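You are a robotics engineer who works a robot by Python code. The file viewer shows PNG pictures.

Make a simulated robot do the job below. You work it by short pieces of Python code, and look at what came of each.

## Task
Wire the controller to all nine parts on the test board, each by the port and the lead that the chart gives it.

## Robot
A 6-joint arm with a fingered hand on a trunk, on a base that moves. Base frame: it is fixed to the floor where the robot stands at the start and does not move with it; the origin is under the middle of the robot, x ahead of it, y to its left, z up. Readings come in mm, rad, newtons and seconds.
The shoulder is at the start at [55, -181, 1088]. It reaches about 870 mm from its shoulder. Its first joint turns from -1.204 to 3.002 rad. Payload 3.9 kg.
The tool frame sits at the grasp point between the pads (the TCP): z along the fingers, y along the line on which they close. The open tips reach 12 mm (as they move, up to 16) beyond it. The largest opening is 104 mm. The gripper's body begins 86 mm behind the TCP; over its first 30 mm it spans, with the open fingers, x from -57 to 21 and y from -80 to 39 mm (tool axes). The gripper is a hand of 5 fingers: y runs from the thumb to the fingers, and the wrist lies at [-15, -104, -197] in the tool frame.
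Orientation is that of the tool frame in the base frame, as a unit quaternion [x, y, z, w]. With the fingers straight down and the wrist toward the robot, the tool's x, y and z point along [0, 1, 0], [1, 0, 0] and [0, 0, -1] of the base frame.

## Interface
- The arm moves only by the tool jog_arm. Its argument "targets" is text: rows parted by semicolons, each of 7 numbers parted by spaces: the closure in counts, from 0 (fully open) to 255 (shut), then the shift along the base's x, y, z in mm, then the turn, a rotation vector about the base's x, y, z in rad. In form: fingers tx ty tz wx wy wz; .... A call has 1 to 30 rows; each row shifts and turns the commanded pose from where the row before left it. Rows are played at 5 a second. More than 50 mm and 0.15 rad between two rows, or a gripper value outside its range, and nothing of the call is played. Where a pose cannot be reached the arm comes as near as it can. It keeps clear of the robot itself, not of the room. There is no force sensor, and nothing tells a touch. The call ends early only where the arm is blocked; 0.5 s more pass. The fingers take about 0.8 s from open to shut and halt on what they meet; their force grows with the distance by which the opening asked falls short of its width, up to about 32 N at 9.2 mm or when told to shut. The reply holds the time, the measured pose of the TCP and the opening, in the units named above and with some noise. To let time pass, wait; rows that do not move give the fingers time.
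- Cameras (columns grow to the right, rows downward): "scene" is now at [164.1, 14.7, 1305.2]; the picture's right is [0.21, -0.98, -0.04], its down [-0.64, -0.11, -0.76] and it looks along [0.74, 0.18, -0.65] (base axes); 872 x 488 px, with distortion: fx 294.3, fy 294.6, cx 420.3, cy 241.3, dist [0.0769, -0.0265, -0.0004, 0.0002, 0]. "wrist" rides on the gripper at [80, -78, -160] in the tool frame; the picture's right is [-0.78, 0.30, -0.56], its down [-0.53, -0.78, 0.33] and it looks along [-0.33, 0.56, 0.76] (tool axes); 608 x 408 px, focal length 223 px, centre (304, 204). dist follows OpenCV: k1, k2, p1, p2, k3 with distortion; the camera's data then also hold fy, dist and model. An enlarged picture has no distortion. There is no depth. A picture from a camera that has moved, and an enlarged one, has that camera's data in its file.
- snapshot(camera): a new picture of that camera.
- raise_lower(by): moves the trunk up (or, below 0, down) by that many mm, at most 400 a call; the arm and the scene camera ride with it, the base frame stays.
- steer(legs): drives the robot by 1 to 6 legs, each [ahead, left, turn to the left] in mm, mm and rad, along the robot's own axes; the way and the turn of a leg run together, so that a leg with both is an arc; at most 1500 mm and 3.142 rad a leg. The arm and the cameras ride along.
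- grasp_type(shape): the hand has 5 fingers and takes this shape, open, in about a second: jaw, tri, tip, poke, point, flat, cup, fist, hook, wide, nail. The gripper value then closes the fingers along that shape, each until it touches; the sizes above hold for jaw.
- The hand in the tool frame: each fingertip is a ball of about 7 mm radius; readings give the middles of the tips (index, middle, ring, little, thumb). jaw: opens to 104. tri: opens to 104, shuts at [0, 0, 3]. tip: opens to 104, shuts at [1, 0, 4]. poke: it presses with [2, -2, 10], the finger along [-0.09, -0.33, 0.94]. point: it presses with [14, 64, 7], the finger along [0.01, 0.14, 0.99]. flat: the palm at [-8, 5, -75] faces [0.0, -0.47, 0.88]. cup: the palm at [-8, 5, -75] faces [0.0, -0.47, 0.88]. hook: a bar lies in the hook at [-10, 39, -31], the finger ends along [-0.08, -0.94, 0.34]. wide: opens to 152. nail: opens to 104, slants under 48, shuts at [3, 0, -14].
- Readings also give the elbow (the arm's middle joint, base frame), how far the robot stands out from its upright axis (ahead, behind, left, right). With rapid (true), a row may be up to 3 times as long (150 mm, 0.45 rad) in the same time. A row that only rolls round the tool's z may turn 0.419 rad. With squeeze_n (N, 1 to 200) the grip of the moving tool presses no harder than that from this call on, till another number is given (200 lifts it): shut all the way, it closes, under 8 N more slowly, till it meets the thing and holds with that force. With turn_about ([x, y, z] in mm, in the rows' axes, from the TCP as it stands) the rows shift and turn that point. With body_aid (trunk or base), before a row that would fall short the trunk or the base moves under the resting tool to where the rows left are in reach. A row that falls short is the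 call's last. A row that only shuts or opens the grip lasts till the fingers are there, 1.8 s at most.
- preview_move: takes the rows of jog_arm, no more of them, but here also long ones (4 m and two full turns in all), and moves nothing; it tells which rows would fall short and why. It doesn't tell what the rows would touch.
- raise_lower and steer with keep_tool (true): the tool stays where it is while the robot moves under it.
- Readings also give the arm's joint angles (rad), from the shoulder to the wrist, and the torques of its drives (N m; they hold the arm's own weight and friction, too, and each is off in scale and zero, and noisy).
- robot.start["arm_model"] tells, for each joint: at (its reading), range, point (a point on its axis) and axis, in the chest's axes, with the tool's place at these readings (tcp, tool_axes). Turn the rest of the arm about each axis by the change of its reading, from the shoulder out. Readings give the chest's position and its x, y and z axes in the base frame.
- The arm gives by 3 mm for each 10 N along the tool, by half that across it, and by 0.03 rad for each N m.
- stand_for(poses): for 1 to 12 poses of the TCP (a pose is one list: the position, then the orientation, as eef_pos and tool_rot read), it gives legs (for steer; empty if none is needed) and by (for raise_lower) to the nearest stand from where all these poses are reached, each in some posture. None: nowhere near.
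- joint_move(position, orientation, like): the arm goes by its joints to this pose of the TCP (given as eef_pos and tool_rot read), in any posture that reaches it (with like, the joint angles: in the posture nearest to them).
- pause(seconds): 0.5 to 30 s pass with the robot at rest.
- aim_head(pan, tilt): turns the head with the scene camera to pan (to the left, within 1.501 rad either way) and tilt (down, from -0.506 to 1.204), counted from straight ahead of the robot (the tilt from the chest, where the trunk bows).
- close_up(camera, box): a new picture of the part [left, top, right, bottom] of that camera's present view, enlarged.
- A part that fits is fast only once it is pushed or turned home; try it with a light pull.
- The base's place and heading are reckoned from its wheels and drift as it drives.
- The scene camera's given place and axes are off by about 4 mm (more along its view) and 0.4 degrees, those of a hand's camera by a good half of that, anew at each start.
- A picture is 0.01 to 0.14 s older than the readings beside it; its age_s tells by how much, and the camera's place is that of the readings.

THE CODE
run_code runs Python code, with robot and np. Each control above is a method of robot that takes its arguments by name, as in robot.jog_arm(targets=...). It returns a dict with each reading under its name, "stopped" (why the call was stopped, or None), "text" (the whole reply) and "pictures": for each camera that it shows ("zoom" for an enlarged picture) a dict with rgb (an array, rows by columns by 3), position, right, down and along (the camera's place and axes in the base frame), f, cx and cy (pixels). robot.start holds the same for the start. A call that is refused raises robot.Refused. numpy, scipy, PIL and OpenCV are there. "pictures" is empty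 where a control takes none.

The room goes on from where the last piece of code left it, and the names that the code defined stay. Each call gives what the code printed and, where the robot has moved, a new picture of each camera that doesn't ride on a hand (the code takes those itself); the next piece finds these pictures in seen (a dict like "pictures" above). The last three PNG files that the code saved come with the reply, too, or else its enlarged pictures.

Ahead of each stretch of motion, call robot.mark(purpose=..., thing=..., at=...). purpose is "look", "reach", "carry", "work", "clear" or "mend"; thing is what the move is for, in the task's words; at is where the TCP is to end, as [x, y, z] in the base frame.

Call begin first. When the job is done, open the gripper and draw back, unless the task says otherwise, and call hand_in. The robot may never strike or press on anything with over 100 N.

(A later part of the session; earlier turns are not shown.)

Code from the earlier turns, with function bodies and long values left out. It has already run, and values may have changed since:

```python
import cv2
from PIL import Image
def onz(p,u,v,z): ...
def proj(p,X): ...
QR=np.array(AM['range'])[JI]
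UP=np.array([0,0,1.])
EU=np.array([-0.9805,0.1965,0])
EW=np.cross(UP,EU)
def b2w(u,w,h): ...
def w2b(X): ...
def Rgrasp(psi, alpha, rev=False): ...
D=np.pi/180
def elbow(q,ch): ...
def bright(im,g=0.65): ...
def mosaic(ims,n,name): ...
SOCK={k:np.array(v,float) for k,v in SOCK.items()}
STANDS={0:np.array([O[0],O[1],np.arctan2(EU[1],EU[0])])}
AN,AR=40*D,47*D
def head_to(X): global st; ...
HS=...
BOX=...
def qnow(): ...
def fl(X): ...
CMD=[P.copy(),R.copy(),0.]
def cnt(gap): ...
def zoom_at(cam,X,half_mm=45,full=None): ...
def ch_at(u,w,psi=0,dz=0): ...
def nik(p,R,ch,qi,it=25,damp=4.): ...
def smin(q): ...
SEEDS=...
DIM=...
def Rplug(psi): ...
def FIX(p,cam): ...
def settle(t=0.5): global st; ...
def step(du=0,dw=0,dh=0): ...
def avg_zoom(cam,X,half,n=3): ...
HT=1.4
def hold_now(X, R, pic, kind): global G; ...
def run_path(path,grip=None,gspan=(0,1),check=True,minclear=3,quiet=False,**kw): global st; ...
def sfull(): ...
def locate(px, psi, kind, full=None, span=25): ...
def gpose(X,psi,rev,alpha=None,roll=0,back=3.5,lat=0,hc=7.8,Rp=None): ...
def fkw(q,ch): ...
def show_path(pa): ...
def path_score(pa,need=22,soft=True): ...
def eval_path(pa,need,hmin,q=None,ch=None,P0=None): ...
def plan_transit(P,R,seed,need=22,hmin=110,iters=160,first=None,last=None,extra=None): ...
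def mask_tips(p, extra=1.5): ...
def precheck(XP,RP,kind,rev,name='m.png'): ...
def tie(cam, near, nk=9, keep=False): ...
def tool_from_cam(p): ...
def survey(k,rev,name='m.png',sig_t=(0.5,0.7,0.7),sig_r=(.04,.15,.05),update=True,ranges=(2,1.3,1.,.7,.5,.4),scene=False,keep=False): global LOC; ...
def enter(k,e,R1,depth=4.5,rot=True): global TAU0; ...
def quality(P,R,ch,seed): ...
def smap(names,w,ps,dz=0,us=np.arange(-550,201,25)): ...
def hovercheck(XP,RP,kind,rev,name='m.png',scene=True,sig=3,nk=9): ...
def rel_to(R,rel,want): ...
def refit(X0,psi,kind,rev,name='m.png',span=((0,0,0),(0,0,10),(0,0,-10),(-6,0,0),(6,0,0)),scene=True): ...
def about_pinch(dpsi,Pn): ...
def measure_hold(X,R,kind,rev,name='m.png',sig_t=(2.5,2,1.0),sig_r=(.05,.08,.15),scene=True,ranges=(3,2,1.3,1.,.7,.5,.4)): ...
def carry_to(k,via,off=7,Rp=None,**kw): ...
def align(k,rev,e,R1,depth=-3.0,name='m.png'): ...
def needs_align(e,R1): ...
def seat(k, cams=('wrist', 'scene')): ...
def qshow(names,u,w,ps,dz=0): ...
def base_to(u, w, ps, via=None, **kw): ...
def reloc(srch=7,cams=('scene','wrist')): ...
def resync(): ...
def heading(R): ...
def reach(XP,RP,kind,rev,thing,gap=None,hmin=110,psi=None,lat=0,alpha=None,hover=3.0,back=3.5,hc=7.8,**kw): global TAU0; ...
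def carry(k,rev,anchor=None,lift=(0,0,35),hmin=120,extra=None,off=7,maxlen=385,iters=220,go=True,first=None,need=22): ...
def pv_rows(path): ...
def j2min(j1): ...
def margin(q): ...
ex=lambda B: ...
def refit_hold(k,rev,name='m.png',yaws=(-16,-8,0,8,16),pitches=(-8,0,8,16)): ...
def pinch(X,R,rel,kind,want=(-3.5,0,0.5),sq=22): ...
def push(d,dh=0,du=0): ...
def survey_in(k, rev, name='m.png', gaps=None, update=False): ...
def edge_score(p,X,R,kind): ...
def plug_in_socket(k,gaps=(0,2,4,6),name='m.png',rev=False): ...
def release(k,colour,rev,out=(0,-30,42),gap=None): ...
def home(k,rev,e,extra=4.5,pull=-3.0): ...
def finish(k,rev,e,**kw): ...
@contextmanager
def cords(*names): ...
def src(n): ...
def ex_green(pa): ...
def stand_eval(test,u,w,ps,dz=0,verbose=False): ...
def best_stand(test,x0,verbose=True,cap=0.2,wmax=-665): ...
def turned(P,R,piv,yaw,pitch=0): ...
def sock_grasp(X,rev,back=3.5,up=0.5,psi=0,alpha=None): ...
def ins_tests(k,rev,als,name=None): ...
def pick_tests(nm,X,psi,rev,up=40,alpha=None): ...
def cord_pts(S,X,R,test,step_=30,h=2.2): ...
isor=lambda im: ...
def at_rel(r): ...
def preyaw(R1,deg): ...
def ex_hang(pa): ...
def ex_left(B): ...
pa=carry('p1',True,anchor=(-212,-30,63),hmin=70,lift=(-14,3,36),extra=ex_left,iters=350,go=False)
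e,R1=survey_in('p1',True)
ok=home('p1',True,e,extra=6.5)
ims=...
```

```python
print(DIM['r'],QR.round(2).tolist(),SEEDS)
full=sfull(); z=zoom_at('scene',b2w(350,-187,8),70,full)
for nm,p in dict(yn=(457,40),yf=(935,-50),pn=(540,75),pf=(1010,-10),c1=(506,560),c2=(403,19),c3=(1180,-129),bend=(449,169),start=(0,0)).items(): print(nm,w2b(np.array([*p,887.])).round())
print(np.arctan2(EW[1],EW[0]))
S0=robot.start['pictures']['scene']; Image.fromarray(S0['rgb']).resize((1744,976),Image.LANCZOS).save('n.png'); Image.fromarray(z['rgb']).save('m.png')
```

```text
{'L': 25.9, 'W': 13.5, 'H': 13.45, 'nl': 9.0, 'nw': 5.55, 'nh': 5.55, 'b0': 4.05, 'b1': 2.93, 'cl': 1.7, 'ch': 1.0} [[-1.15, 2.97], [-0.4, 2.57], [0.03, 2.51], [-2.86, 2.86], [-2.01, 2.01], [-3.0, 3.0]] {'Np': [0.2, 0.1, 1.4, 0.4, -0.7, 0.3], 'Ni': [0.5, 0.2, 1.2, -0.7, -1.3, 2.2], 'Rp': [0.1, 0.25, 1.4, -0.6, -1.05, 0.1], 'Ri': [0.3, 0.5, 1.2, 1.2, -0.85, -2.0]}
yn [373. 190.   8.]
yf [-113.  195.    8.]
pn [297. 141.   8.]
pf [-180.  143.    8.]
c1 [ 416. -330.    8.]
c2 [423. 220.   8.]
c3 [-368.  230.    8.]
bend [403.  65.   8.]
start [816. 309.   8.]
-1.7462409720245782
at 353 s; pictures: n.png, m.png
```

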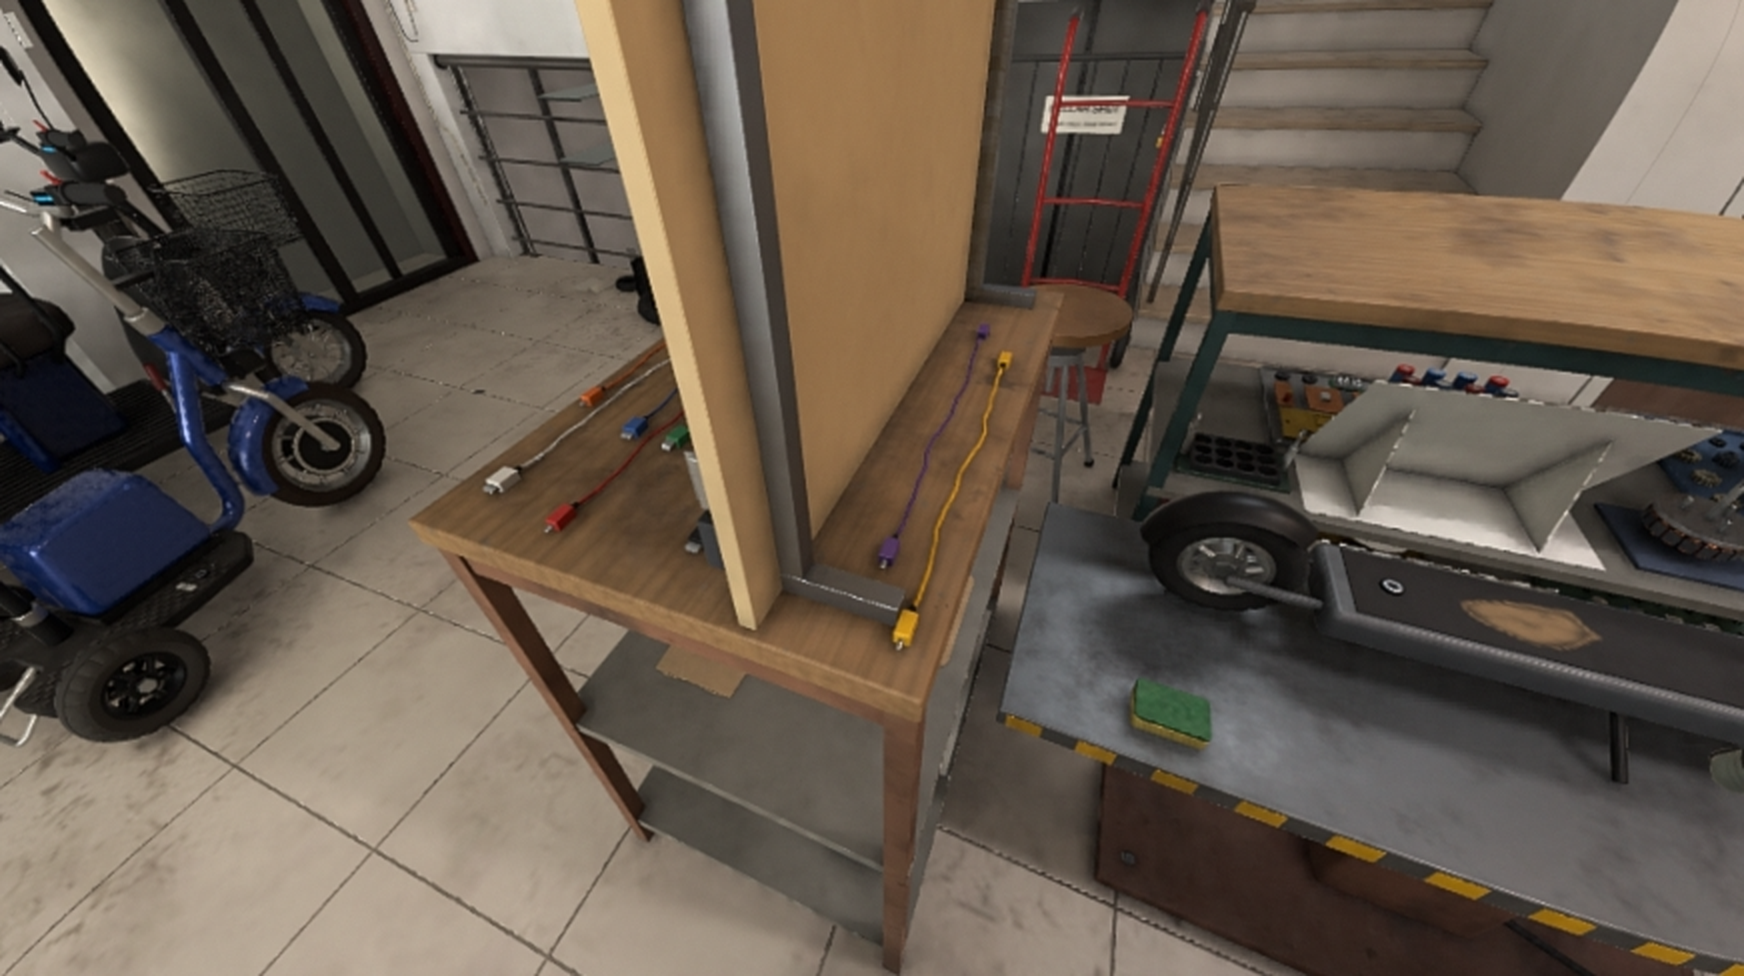

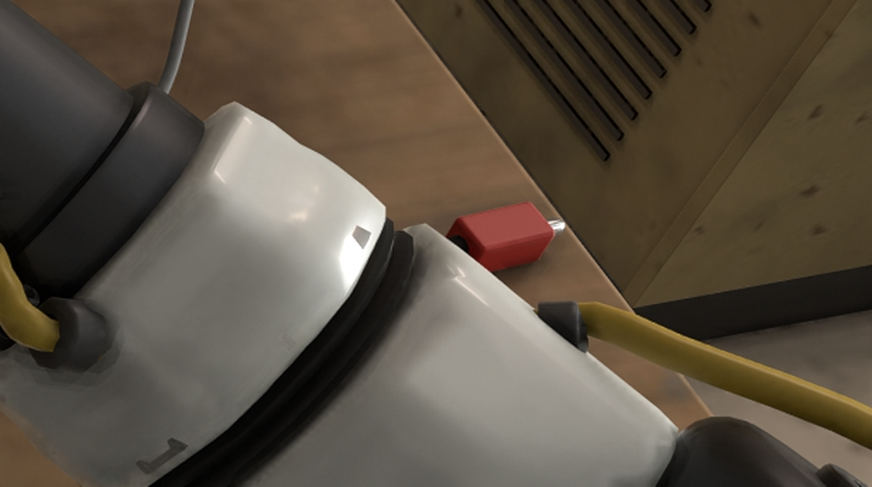

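```python
XRR,RRR,im1=locate((586,232),-88,'r',full); Image.fromarray(im1).save('m.png')
tr={**pick_tests('redR',XRR,heading(RRR),True),**ins_tests('tail',True,(47,35,58))}
x=best_stand(tr,[50,-690,20,0],cap=0.3); x=best_stand(tr,[200,-720,20,0],cap=0.3); x=best_stand(tr,[300,-720,45,0],cap=0.3); x=best_stand(tr,[150,-720,0,0],cap=0.3)
for px in((630,238),(603,240),(648,247)): print(w2b(onz(full,px[0],px[1],0)).round())
```

```text
located at [ 367.32 -188.7     8.1 ] head -87.1 pitch 0.0 roll -0.0 0.68
[  46. -731.   16.    0.]
{'redR': 0.28, 'redRup': 0.29, 'tail/47': 0.41, 'tail-45': 0.32, 'tail/35': 0.29, 'tail/58': 0.41}
[ 168. -789.   29.    0.]
{'redR': 0.28, 'redRup': 0.3, 'tail/47': 0.42, 'tail-45': 0.29, 'tail/35': 0.3, 'tail/58': 0.38}
[ 224. -805.   34.    0.]
{'redR': 0.29, 'redRup': 0.31, 'tail/47': 0.44, 'tail-45': 0.33, 'tail/35': 0.31, 'tail/58': 0.4}
[  41. -730.   16.    0.]
{'redR': 0.28, 'redRup': 0.29, 'tail/47': 0.4, 'tail-45': 0.31, 'tail/35': 0.28, 'tail/58': 0.4}
[1395.  320. -879.]
[1219.  341. -879.]
[1455.  230. -879.]
at 353 s; pictures: m.png
```

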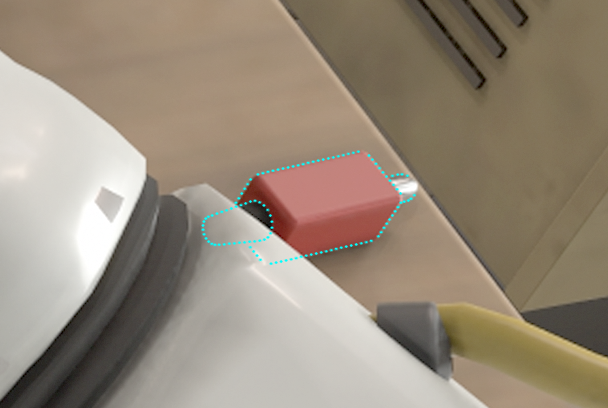

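```python
COL='red'
Pg,Rg=gpose(XRR,heading(RRR),True,Rp=RRR)
Rm_=Rgrasp(-55*D,AR,True)
def ex_back(pa):
    B=np.array([w2b(p) for p,_ in pa]); m=(B[:,1]>-190); return float(0.1*np.maximum(B[m,0]+85,0).sum())
pa=plan_transit(b2w(-30,-215,175),Rm_,'Rp',hmin=160,first=[(step(0,-60,5),CMD[1])],iters=200)
print(np.array([w2b(p) for p,_ in pa]).round().T)
robot.mark(purpose='reach',thing='red lead, right plug',at=fl(Pg))
run_path(pa,grip=cnt(DIM['r']['W']+14))
base_to(160,-785,28*D); resync(); head_to(b2w(200,-80,120)); reloc(12); print(qnow().round(2),w2b(CMD[0]).round())
full=sfull(); Image.fromarray(full['rgb']).save('m.png')
```

```text
transit rows 11 penalty 0.0 [ -94.2 -105.6  172.7    0.6  -49.6 -180.   175.9    0.9]
[[-105. -104. -103. -101.  -98.  -96.  -88.  -69.  -47.  -36.  -30.]
 [ -82. -113. -121. -117. -113. -109. -118. -148. -184. -205. -215.]
 [ 175.  177.  177.  176.  175.  174.  173.  174.  176.  175.  175.]]
sim True 11 margin 0.14 dq 0.19 smin 40 clear 49 ('ttip', 'pl_p1') q [-0.18  0.37  2.37 -0.3  -1.42 -0.32]
t 355.9 q [-0.2   0.4   2.37 -0.28 -1.42 -0.3 ]
steer [[-239.85 -326.29    0.06]] None False [ 158.891 -779.4      0.494]
settled [ 336.2 -272.4  174.2] err [-0.1 -5.1 -0.8] [ 3. -0.  1.] gap 24.8 [-0.6, 20.9, 4.3] [0.5, -22.2, 3.6]
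reloc [7] shift [ 1.387 -0.765  0.003] rms 0.05
reloc [7, 1] shift [ 0.044 -0.011 -0.001] rms 0.12
robot [ 158.858 -780.237    0.492]
[-0.19  0.39  2.37 -0.28 -1.42 -0.3 ] [ 337. -273.  174.]
at 361 s; pictures: scene, m.png
```

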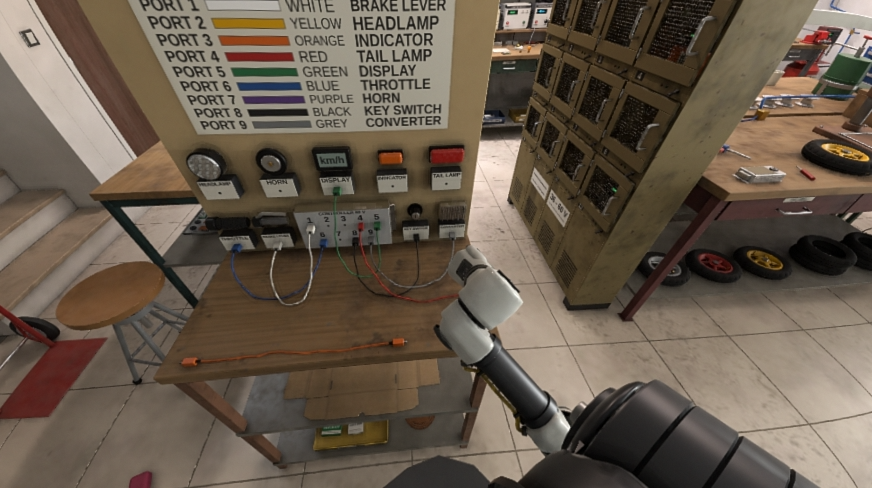

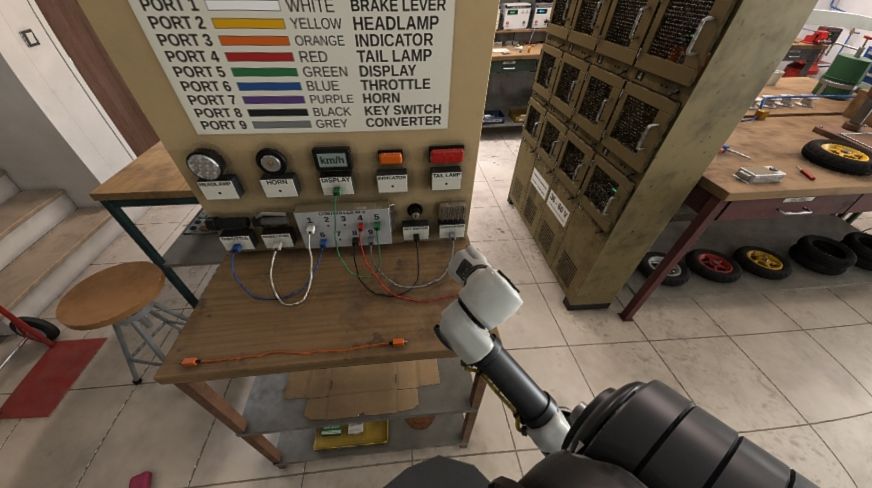

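```python
XRR=b2w(367.3,-188.7,8.1); RRR=Rplug(-87.1*D)
X,R,rel=refit(XRR,-87.1,'r',True,name='n.png',scene=False)
if np.linalg.norm(X-XRR)<8: XRR,RRR=(X+XRR)/2,R
X,R,rel=reach(XRR,RRR,'r',True,'red lead, right plug',gap=DIM['r']['W']+15,hmin=60,hover=3,iters=200)
```

```text
tie wrist ['ind'] shift [0.3 0.  0.2] 0.03
at [ 367.41 -187.5     8.18] head -86.7 pitch 0.0 roll 0.0 [0.82] tips [[-44.2, -63.5, 164.2], [-20.5, -99.5, 164.0]] pinch [-33.7 -81.6 164.3]
transit rows 7 penalty 0.0 [ 344.5 -247.6  138.2    0.3  355.1 -212.1   87.5    0.7]
sim True 9 margin 0.14 dq 0.2 smin 46 clear 22 ('pip', 'table') q [ 0.15  0.18  1.42 -0.77 -1.24  0.29]
t 364.2 q [ 0.14  0.19  1.43 -0.77 -1.24  0.29]
settled [ 362.4 -189.4   15.5] err [ 0.3 -1.   0.8] [-3. -2.  4.] gap 24.8 [-0.6, 20.9, 4.3] [0.5, -22.2, 3.6]
tie wrist [] shift [0. 0. 0.] None
tie scene ['head', 'horn', 'p2', 'p7', 'p3', 'ind', 'tail'] shift [-0.1 -0.1 -0.2] 0.11
at [ 367.41 -188.59    8.81] head -89.3 pitch -0.0 roll 0.0 [0.58, 0.48] tips [[-2.0, 21.1, 4.7], [-1.4, -22.0, 4.3]] pinch [-2.8  0.1  4.7] true-cmd [ 0.7 -0.2  1.3]
at 365 s; pictures: scene, n.png, m.png
```

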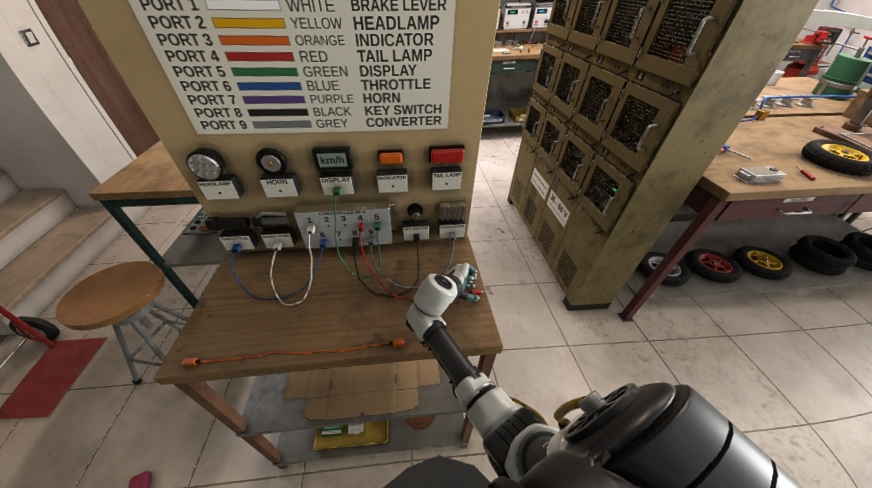

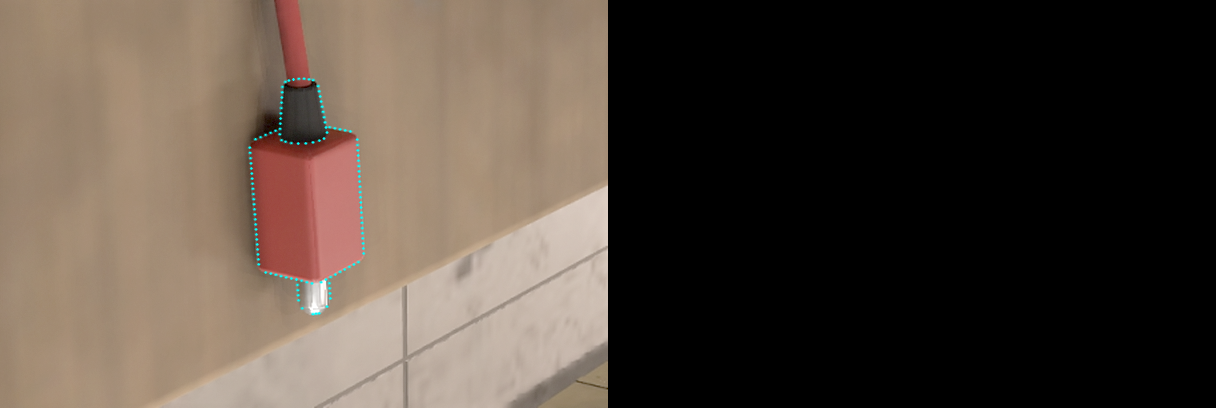

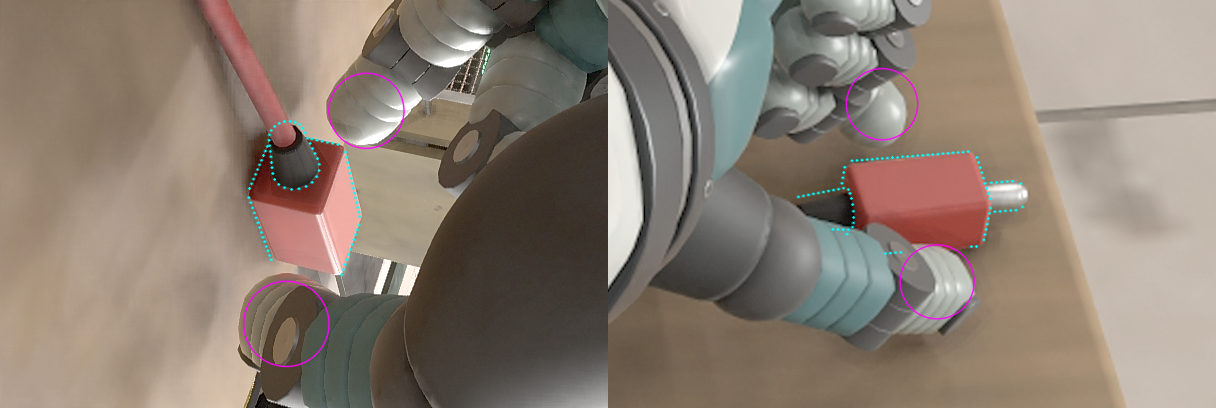

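```python
R=Rplug(-87.5*D)
pinch(X,R,rel,'r',want=(-3.5,0,0.6),sq=24)
X1,R1=measure_hold(X,R,'r',True,sig_t=(2.5,2,0.7),sig_r=(.03,.012,.15))
def ex_fw(B): return float(0.2*np.maximum(B[:-3,1]+45,0).sum()+0.05*np.maximum(-np.diff(B[:,1]),0).sum())
pa=carry('tail',True,anchor=(48,-37,129),hmin=70,lift=(-10,0,40),extra=ex_fw,iters=300,go=False)
```

```text
settled [ 362.3 -191.7   12.3] err [ 0.8 -3.2  1.7] [-4. -2.  2.] gap 14.1 [1.2, 10.6, 2.9] [-0.6, -10.8, 2.1]
tie wrist [] shift [0. 0. 0.] None
tie scene ['head', 'horn', 'p2', 'p7', 'p3', 'ind', 'tail'] shift [-0.2 -0.1 -0.1] 0.09
hold at [ 367.61 -188.15    7.75] head -85.6 pitch 0.2 roll -1.1 [0.63, 0.58] [65, 73] pinch on plug [-4.3 -0.3  1.5]
transit rows 15 penalty 0.0 [ 336.1 -147.9  110.4    0.3  318.7  -91.   194.2    0.8]
[[ 357.  346.  338.  330.  324.  316.  303.  300.  300.]
 [-189. -174. -151. -130. -108.  -85.  -59.  -30.  -23.]
 [  27.   72.  105.  137.  169.  203.  241.  250.  250.]]
at 368 s; pictures: scene, m.png
```

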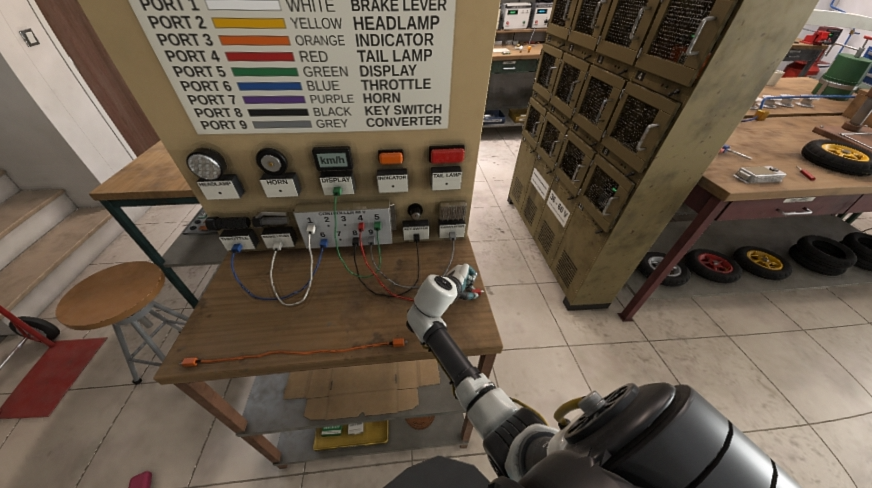

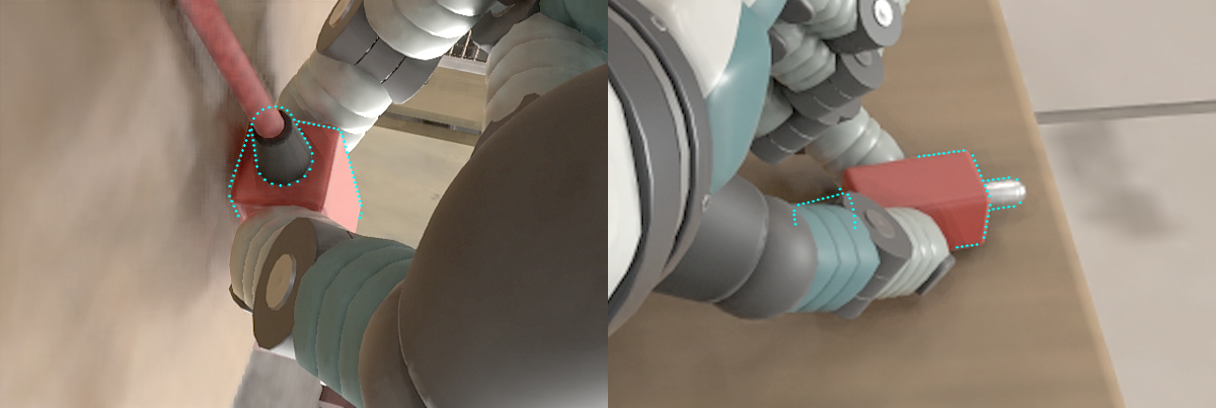

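```python
robot.mark(purpose='carry',thing='red plug to the tail lamp',at=fl(pa[-1][0])); run_path(pa); settle()
e,R1=survey('tail',True,scene=False,sig_t=(0.5,0.7,0.9)); print(needs_align(e,R1))
```

```text
sim True 17 margin 0.28 dq 0.22 smin 65 clear 11 ('ring', 'up2') q [ 0.54  0.81  1.54  1.11 -1.12 -1.36]
t 372.3 q [ 0.54  0.82  1.56  1.1  -1.13 -1.34]
settled [299.5 -25.  251.1] err [-0.8 -2.   1.1] [8. 2. 1.] gap 14.0 [1.2, 10.6, 2.9] [1.5, -11.4, 1.4]
tie wrist ['ind'] shift [-1.4 -1.3 -0.5] 0.11
slip [-0.1  0.  -0.8] [-0.8 -0.4 -0.7] [0.72] [65] | at [298.26 -17.36 246.42] head -0.8 pitch 0.2 roll -0.9
NOSE [-1.3  -7.37  0.44]
False
at 373 s; pictures: scene, m.png
```

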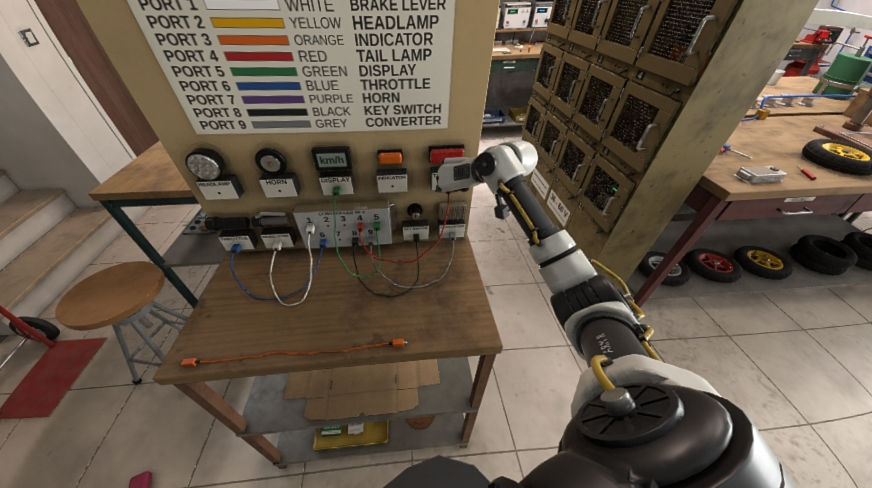

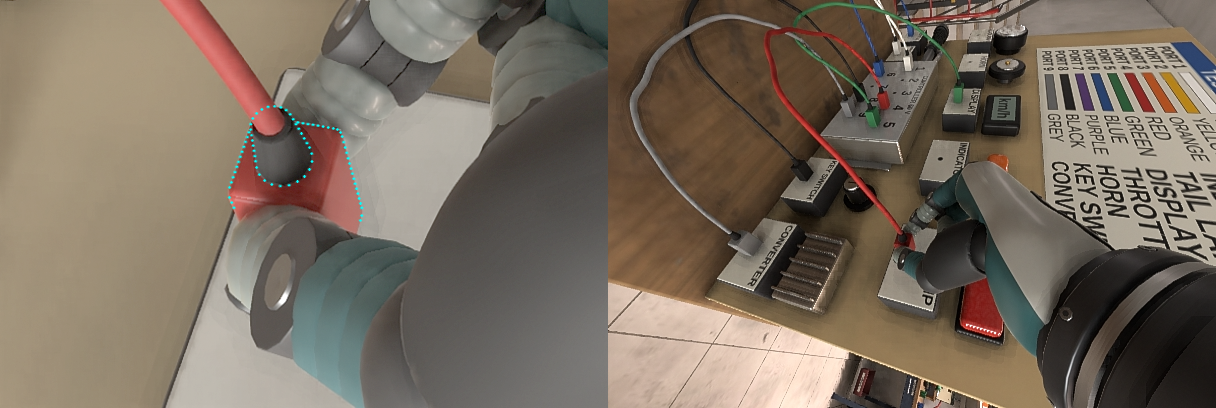

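```python
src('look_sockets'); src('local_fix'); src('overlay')
ts=tie('scene',b2w(*SOCK['ind']),12); Si=ts(avg_zoom('scene',b2w(*SOCK['ind'])+UP*25,75,3))
tw=tie('wrist',b2w(*SOCK['tail']),10); Fa=tw(avg_zoom('wrist',b2w(*SOCK['tail'])+UP*25,80,3))
mosaic([bright(Si['rgb'],0.7),bright(Fa['rgb'],0.7)],2,'m.png')
```

```text
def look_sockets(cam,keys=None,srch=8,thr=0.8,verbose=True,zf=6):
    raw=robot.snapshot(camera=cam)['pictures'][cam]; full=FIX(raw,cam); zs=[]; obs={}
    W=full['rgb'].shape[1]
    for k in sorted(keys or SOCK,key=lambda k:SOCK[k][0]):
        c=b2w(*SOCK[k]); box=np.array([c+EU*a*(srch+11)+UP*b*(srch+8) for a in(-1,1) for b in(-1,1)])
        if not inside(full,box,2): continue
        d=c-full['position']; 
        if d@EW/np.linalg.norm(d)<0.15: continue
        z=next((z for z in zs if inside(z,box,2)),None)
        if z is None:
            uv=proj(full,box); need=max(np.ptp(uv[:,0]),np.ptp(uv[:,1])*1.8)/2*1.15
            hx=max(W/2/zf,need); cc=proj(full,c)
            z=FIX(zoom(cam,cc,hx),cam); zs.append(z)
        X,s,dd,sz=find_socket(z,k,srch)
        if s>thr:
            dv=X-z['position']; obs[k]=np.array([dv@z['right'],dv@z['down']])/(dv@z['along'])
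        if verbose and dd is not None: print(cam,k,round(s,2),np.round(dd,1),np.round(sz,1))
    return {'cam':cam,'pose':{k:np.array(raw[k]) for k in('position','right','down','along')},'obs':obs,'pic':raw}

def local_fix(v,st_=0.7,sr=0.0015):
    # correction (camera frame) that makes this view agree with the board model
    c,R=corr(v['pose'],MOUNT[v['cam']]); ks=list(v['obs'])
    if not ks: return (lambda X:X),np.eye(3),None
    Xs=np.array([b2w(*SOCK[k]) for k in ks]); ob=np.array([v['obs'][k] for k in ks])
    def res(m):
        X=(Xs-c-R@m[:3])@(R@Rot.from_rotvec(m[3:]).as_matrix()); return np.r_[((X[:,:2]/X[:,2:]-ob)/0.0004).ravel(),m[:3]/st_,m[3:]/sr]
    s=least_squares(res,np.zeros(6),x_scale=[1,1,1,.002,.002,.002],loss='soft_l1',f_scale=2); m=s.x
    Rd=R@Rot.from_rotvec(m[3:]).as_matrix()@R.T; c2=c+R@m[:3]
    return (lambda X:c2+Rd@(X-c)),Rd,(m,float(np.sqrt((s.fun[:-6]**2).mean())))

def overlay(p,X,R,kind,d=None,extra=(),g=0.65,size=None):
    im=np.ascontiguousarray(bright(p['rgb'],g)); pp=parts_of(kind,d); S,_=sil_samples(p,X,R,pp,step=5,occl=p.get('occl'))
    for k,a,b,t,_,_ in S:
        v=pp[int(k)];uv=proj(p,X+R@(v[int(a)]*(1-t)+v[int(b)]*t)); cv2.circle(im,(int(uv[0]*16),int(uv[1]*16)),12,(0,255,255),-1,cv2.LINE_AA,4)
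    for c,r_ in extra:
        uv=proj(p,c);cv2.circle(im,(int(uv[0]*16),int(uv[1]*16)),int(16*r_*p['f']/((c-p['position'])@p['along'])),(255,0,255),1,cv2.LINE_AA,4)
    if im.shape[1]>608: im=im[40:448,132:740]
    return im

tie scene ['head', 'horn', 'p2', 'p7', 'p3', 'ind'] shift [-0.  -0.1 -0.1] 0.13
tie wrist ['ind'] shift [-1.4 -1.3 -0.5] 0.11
at 373 s; pictures: m.png
```

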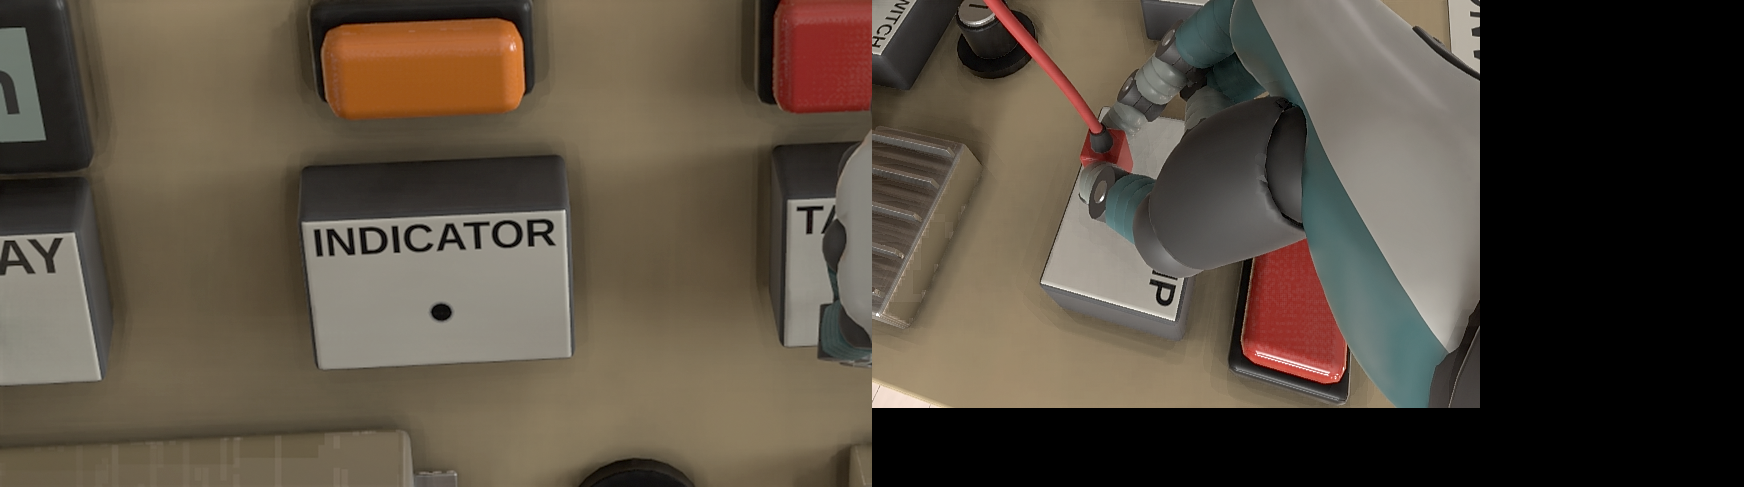

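```python
from scipy.ndimage import map_coordinates, gaussian_filter1d
def samp(p,X):
    uv=proj(p,X.reshape(-1,3)); g=p['rgb'].astype(float).mean(2)
    return map_coordinates(g,[uv[:,1],uv[:,0]],order=1,cval=np.nan).reshape(X.shape[:-1])
def face_edges(p,k,nom=(-40,40,-18,36),srch=4,verbose=True):
    c=b2w(*SOCK[k]); out=[]; t=np.arange(-srch,srch+.01,0.1)
    for i,(ax,sg) in enumerate(((EU,-1),(EU,1),(UP,-1),(UP,1))):
        other=UP if i<2 else EU; rng=np.linspace(nom[2]+4,nom[3]-4,24) if i<2 else np.linspace(nom[0]+4,nom[1]-4,32)
        X=c+ax*nom[i]+other*rng[:,None,None]+ax*sg*t[None,:,None]; I=samp(p,X); ds=[]
        for r_,row in zip(rng,I):
            if np.isnan(row).any(): continue
            d=-gaussian_filter1d(np.log(row+8),2.0,order=1); j=d[3:-3].argmax()+3
            if d[j]>0.018 and row[max(j-12,0):j-4].std()<0.06*row[max(j-12,0):j-4].mean()+2 if j>6 else False: ds.append(nom[i]+sg*t[j])
        ds=np.array(ds)
        if len(ds)>=4:
            m=ds[np.argmax([(np.abs(ds-x)<0.35).sum() for x in ds])]; inl=np.abs(ds-m)<0.45; out.append((round(float(ds[inl].mean()),2),int(inl.sum())))
        else: out.append((np.nan,0))
    if verbose: print(k,out)
    return out
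for px in((303,223),(566,210),(571,355),(318,367)):
    d=Si['right']*(px[0]-Si['cx'])/Si['f']+Si['down']*(px[1]-Si['cy'])/Si['f']+Si['along']; c=b2w(*SOCK['ind'])
    X=Si['position']+d*((c-Si['position'])@EW)/(d@EW); print((w2b(X)-SOCK['ind']).round(1))
```

```text
[-39.7   0.   33.5]
[41.   0.  33.8]
[ 40.8   0.  -18.4]
[-40.3   0.  -18.2]
at 373 s; pictures: none, as the robot has not moved
```

```python
NOM=(-40.3,40.3,-18.2,33.6)
face_edges(Si,'ind',NOM,2.5)
for k in('horn','head','disp'):
    S_=ts(avg_zoom('scene',b2w(*SOCK[k])+UP*8,50,2)); face_edges(S_,k,NOM,2.5)
Fb=tw(avg_zoom('wrist',b2w(*SOCK['tail'])+UP*0,55,3)); face_edges(Fb,'tail',NOM,3)
Fc=tw(avg_zoom('wrist',b2w(*SOCK['ind'])+UP*8,55,3)); face_edges(Fc,'ind',NOM,3)
def rect(p,k,half=(50,42),res=0.2):
    c=b2w(*SOCK[k]); a=np.arange(-half[0],half[0],res); b=np.arange(half[1],-half[1]+15,-res)
    X=c+EU*a[None,:,None]+UP*b[:,None,None]; uv=proj(p,X.reshape(-1,3)).reshape(X.shape[0],X.shape[1],2).astype(np.float32)
    im=np.ascontiguousarray(bright(cv2.remap(p['rgb'],uv[...,0],uv[...,1],cv2.INTER_LINEAR),0.7))
    f=lambda u,h:(int((u+half[0])/res),int((half[1]-h)/res)); cv2.rectangle(im,f(NOM[0],NOM[3]),f(NOM[1],NOM[2]),(0,255,255),1); cv2.circle(im,f(0,0),int(3/res),(0,255,255),1)
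    return im
mosaic([rect(Si,'ind'),rect(Fc,'ind'),rect(Fb,'tail')],3,'m.png')
```

```text
ind [(-40.36, 24), (40.84, 11), (-19.05, 32), (33.96, 32)]
horn [(-39.96, 22), (41.05, 21), (-19.04, 32), (33.89, 32)]
head [(-39.81, 22), (41.33, 24), (-19.03, 32), (33.89, 31)]
disp [(-40.18, 24), (40.89, 11), (-19.2, 23), (33.83, 31)]
tail [(-40.21, 9), (40.36, 5), (-19.25, 19), (33.5, 5)]
ind [(-39.57, 24), (41.27, 6), (-19.27, 32), (33.53, 21)]
at 373 s; pictures: m.png
```

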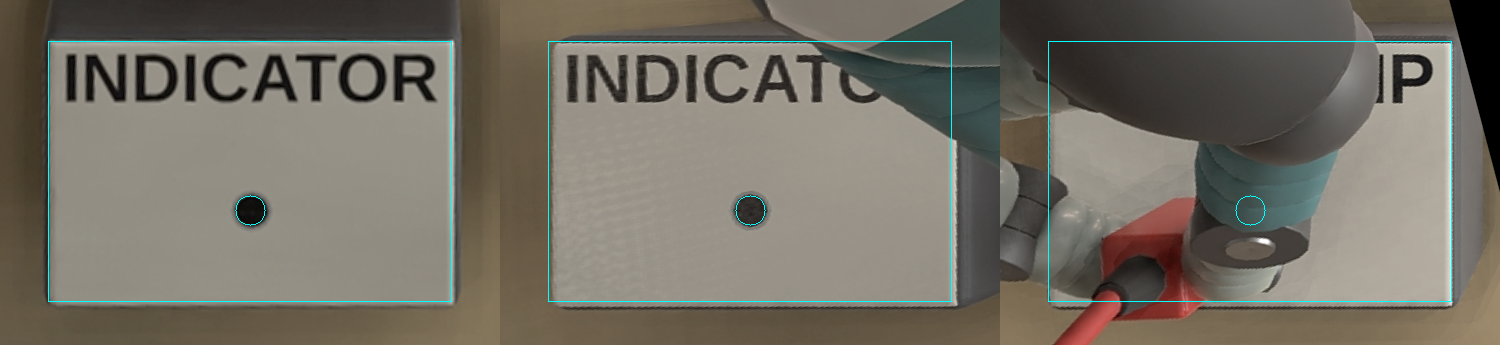

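```python
e[0]+=0.5
robot.mark(purpose='work',thing='red plug into the tail lamp',at=fl(step(0,16,0)))
enter('tail',e,R1,rot=False)
e,R1=survey_in('tail',True)
```

```text
settled [301.3 -14.6 251. ] err [ 0.3 -3.4  1.4] [7. 1. 0.] gap 14.0 [1.2, 10.6, 2.9] [2.5, -11.3, 0.9]
force [0.7 3.1 0.4]
tie wrist ['head', 'horn', 'p2', 'p7', 'p3', 'ind'] shift [-0.1 -1.1 -1.2] 0.14
tried [(5.8, 0.94), (6.9, 0.95), (8.0, 0.95), (9.3, 0.87)] slip [-1.2 -0.3  0. ] at [299.44  -7.91 246.14] head -1.0 pitch 0.2 roll -0.5 NOSE [-0.03  2.08  0.17] of 9.0
at 375 s; pictures: scene, m.png
```

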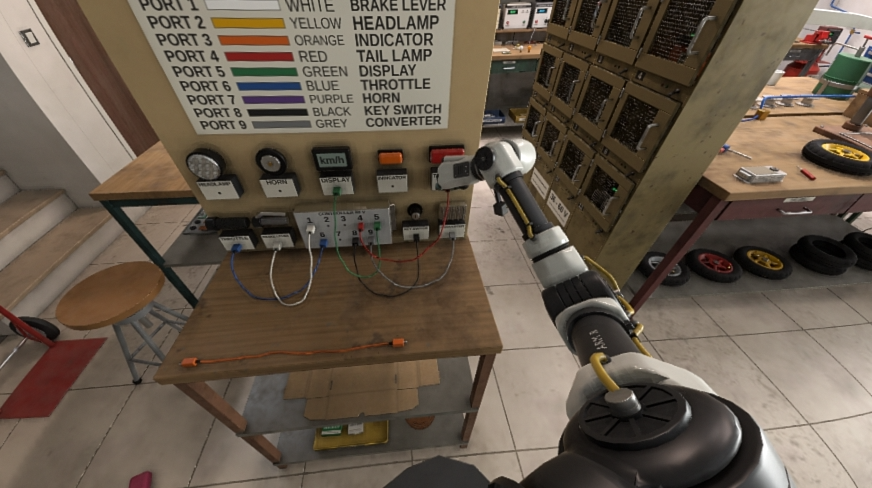

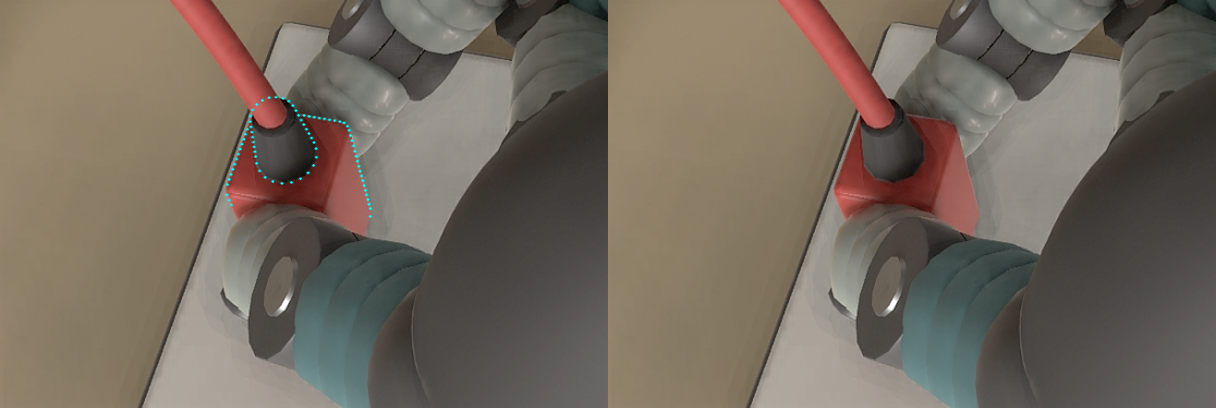

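```python
e[1]=2.4
ok=home('tail',True,e,extra=7.0); print(ok)
if ok:
    release('tail','red',True,out=(10,-55,35))
    ims=seat('tail'); mosaic(ims,2,'m.png')
```

```text
settled [300.4  -6.6 250.8] err [-1.1 -9.   2.2] [ 8. -1.  7.] gap 14.3 [1.2, 10.6, 2.9] [3.1, -10.5, 2.0]
force [ 1.5 12.1 -0.8]
tie wrist ['horn', 'p2', 'p7', 'p3', 'ind'] shift [-0.   0.1 -0.2] 0.18
tried [(-0.7, 0.94), (0.5, 0.94), (1.6, 0.91)] slip [-1.9 -0.2 -0.1] at [299.38  -0.27 246.11] head -2.1 pitch 1.2 roll 1.1 NOSE [0.29 9.71 0.51] of 9.0
settled [301.2  -7.4 248.8] err [ 0.2 -0.6 -0.7] [ 8. -2.  4.] gap 13.8 [0.9, 11.0, 3.6] [0.9, -11.1, 1.4]
force [ 0.1 -2.6 -0.5]
tie wrist ['head', 'horn', 'p2', 'p7', 'p3', 'ind'] shift [-0.  -1.  -0.7] 0.22
tried [(-0.2, 0.95), (3.7, 0.5), (5.4, 0.45)] slip [-0.3 -0.4  1. ] at [299.72  -0.79 245.77] head -0.2 pitch 1.7 roll 1.1 NOSE [-0.07  9.19  0.34] of 9.0
HOLDS
True
settled [311.6 -64.2 283.4] err [ 0.6 -2.5 -1.1] [ 8. -2.  4.] gap 27.2 [-0.1, 20.3, 4.6] [-0.3, -20.5, 2.2]
tie wrist ['horn', 'p2', 'p7', 'p3', 'ind'] shift [-0.6 -0.7  0. ] 0.17
tie scene ['head', 'horn', 'p2', 'p7', 'p3', 'ind'] shift [ 0.  -0.  -0.1] 0.12
SEAT tail gap 1.34 at [300.57  -2.33 245.5 ] head 0.8 pitch 3.1 roll -1.6 [0.66, 0.32] [80, 38]
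at 382 s; pictures: scene, m.png
```

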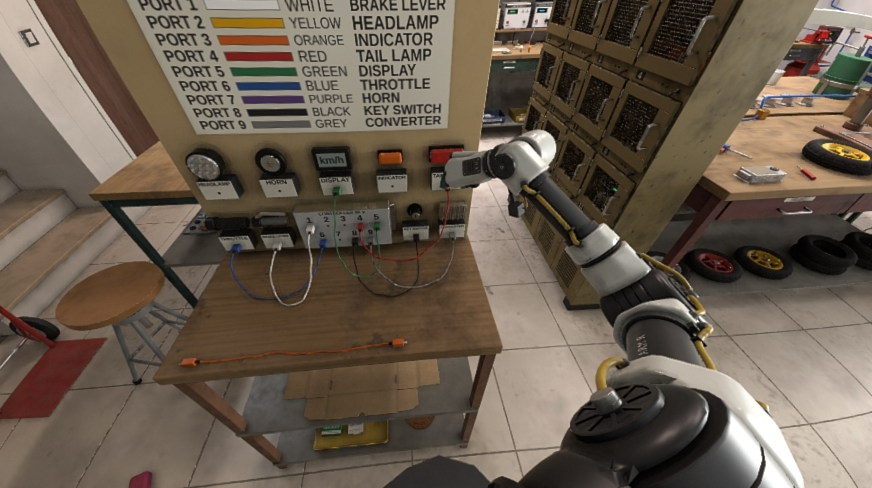

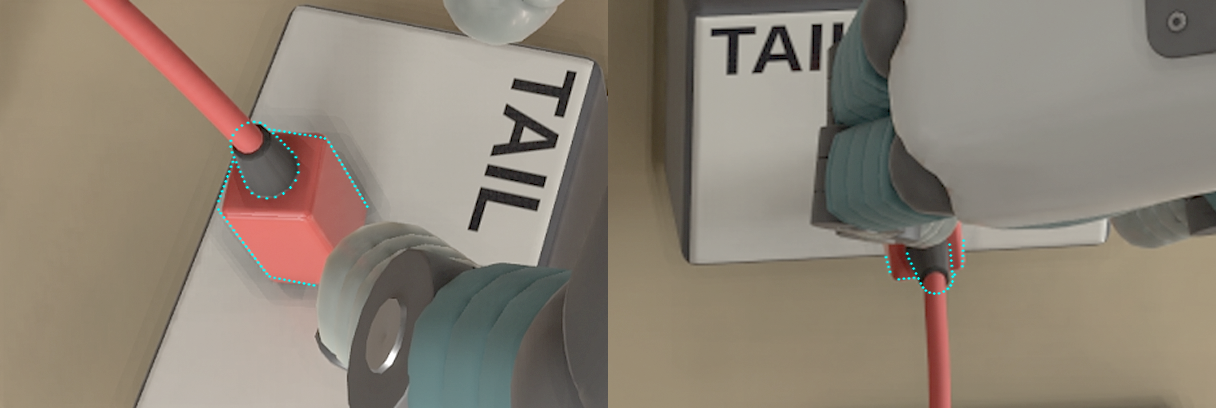

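```python
S0=robot.start['pictures']['scene']; print(S0['position'],S0.keys())
try: S0f=FIX(S0,'scene')
except Exception as ex: print(ex); S0f=S0
def sp(px,z): return w2b(onz(S0f,px[0]/2,px[1]/2,z))
ZT=879+HT
for nm,px,z in [('tab FR',(412,522),ZT),('tab BR',(922,706),ZT),('tab BL',(1063,292),ZT),('board front',(738,622),ZT),('board back',(757,628),ZT),('board back far',(965,300),ZT),('foot a',(783,590),ZT),('foot end near',(900,622),ZT),('foot top end',(903,603),ZT+15),('foot top end far',(908,585),ZT+15),('post',(808,572),ZT+15),
   ('yn',(904,628),ZT+7),('yn tip',(899,645),ZT+7),('yf',(1004,358),ZT+7),('pn',(888,551),ZT+7),('pn tip',(883,566),ZT+7),('pf',(983,331),ZT+7),('leg BR',(890,968),0),('leg FR',(645,836),0),
   ('bench c',(1003,712),500),('bench e',(1744,965),500),('bench c',(1003,712),600),('bench e',(1744,965),600),('bench base',(1098,880),0),('bench base',(1450,976),0)]:
    print(nm.ljust(18),sp(px,z).round())
full=sfull()
for nm,px in[('cab',(567,309)),('cab',(608,306)),('cab far',(510,203)),('bench leg',(625,320)),('leg FR',(463,446))]: print(nm,w2b(onz(full,px[0],px[1],0)).round())
print(STANDS); print(HS)
```

```text
[ 164.1   14.7 1305.2] dict_keys(['position', 'right', 'down', 'along', 'f', 'cx', 'cy', 'fy', 'dist', 'model', 'age_s', 'rgb'])
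tab FR             [ 410. -343.    1.]
tab BR             [426. 216.   1.]
tab BL             [-373.  231.    1.]
board front        [408.  44.   1.]
board back         [408.  63.   1.]
board back far     [-302.   83.    1.]
foot a             [362.  66.   1.]
foot end near      [359. 178.   1.]
foot top end       [350. 177.  16.]
foot top end far   [330. 176.  16.]
post               [346.  86.  16.]
yn                 [369. 184.   8.]
yn tip             [386. 185.   8.]
yf                 [-113.  181.    8.]
pn                 [290. 144.   8.]
pn tip             [310. 146.   8.]
pf                 [-186.  137.    8.]
leg BR             [ 416.  195. -879.]
leg FR             [ 400. -324. -879.]
bench c            [ 186.  284. -379.]
bench e            [ 206. 1053. -379.]
bench c            [ 245.  281. -279.]
bench e            [ 262.  955. -279.]
bench base         [ 154.  511. -879.]
bench base         [  85. 1040. -879.]
cab [1158.  324. -879.]
cab [1415.  329. -879.]
cab far [1167. 1481. -879.]
bench leg [1457.  226. -879.]
leg FR [ 382. -327. -879.]
{0: array([856.32 , 164.011,   2.963]), 1: array([856.29 , 162.988,   2.963]), 2: array([856.151, 162.042,   2.964]), 3: array([857.616, 161.342,   2.965]), 4: array([857.511, 162.13 ,   2.966]), 5: array([858.942, 161.355,   2.968])}
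{'mid': ((-10, 25, -21), 9), 'ring': ((-28, 22, -26), 9), 'lit': ((-44, 20, -42), 9), 'mcp1': ((10, 29, -70), 12), 'mcp4': ((-46, 27, -80), 12), 'palm': ((-15, -10, -110), 40), 'neck': ((-15, -55, -140), 42), 'wrist': ((-15, -104, -197), 50), 'cam': ((80, -78, -160), 33), 'thb': ((6, -42, -70), 18), 'pip': ((4, 30, -30), 9)}
at 382 s; pictures: none, as the robot has not moved
```

```python
BOX['board']=((-388,388),(45,64),(0,720)); BOX['postR']=((304,340),(63,88),(0,720)); BOX['footR']=((304,340),(63,173),(0,18)); BOX['postL']=((-340,-304),(63,88),(0,720)); BOX['table']=((-395,395),(-356,215),(-900,1.4))
XY=b2w(345,178,8.1); XP_=b2w(266,138,8.1)
seeds=[np.array(s) for s in list(SEEDS.values())]+[np.array(s) for s in ([0.3,0.5,1.5,1.5,-1.5,-1.0],[0.3,0.5,1.5,1.0,-1.5,1.0],[0,0.5,1.8,1.5,-1.0,-2.5],[0.5,0.8,1.8,1.0,-1.6,0])]
def best_q(P_,R_,ch,sds=seeds,it=60):
    best=(-1,None)
    for s in sds:
        q,e_=nik(P_,R_,ch,s,it)
        if e_<0.5:
            m=min(margin(q),(1.2-q[1]),(smin(q)-32)/100,(elbow(q,ch)[2]-80)/200,-q[4])
            if m>best[0]: best=(m,q)
    return best
import time; t0=time.time()
res=[]
for (u,w) in ((730,200),(730,400),(700,550),(620,650),(800,500),(560,750),(700,750)):
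  for ps in(70,100,130,160,190):
    for al in(30,):
        Pg,Rg=gpose(XP_,-90*D,False,alpha=al*D); m,q=best_q(Pg,Rg,ch_at(u,w,ps*D,0),seeds[:6],40)
        if q is not None: print(u,w,ps,al,round(m,2),q.round(2))
print(time.time()-t0)
```

```text
730 200 100 30 0.18 [ 0.75 -0.16  0.85  0.68 -1.82 -1.  ]
730 200 130 30 0.37 [ 0.23  0.5   1.55  1.31 -1.64 -0.59]
730 400 130 30 0.31 [ 0.65  0.05  1.03  0.84 -1.59 -0.66]
730 400 160 30 0.38 [-0.    0.82  1.59  1.51 -1.13 -0.32]
700 550 160 30 0.39 [ 0.47  0.4   1.21  1.07 -1.32 -0.35]
700 550 190 30 -0.23 [-0.64  1.43  1.47  2.63 -0.43 -0.71]
620 650 160 30 0.28 [ 0.67  0.13  0.97  0.81 -1.24 -0.34]
620 650 190 30 0.22 [-0.08  0.91  1.53  1.38 -0.76  0.1 ]
800 500 160 30 0.05 [ 0.64  0.56  0.83  1.24 -1.37 -0.63]
800 500 190 30 -0.19 [-0.64  1.39  1.07  2.84 -0.79 -1.01]
560 750 190 30 0.32 [ 0.37  0.58  1.21  1.05 -0.99  0.02]
3.0315399169921875
at 382 s; pictures: none, as the robot has not moved
```

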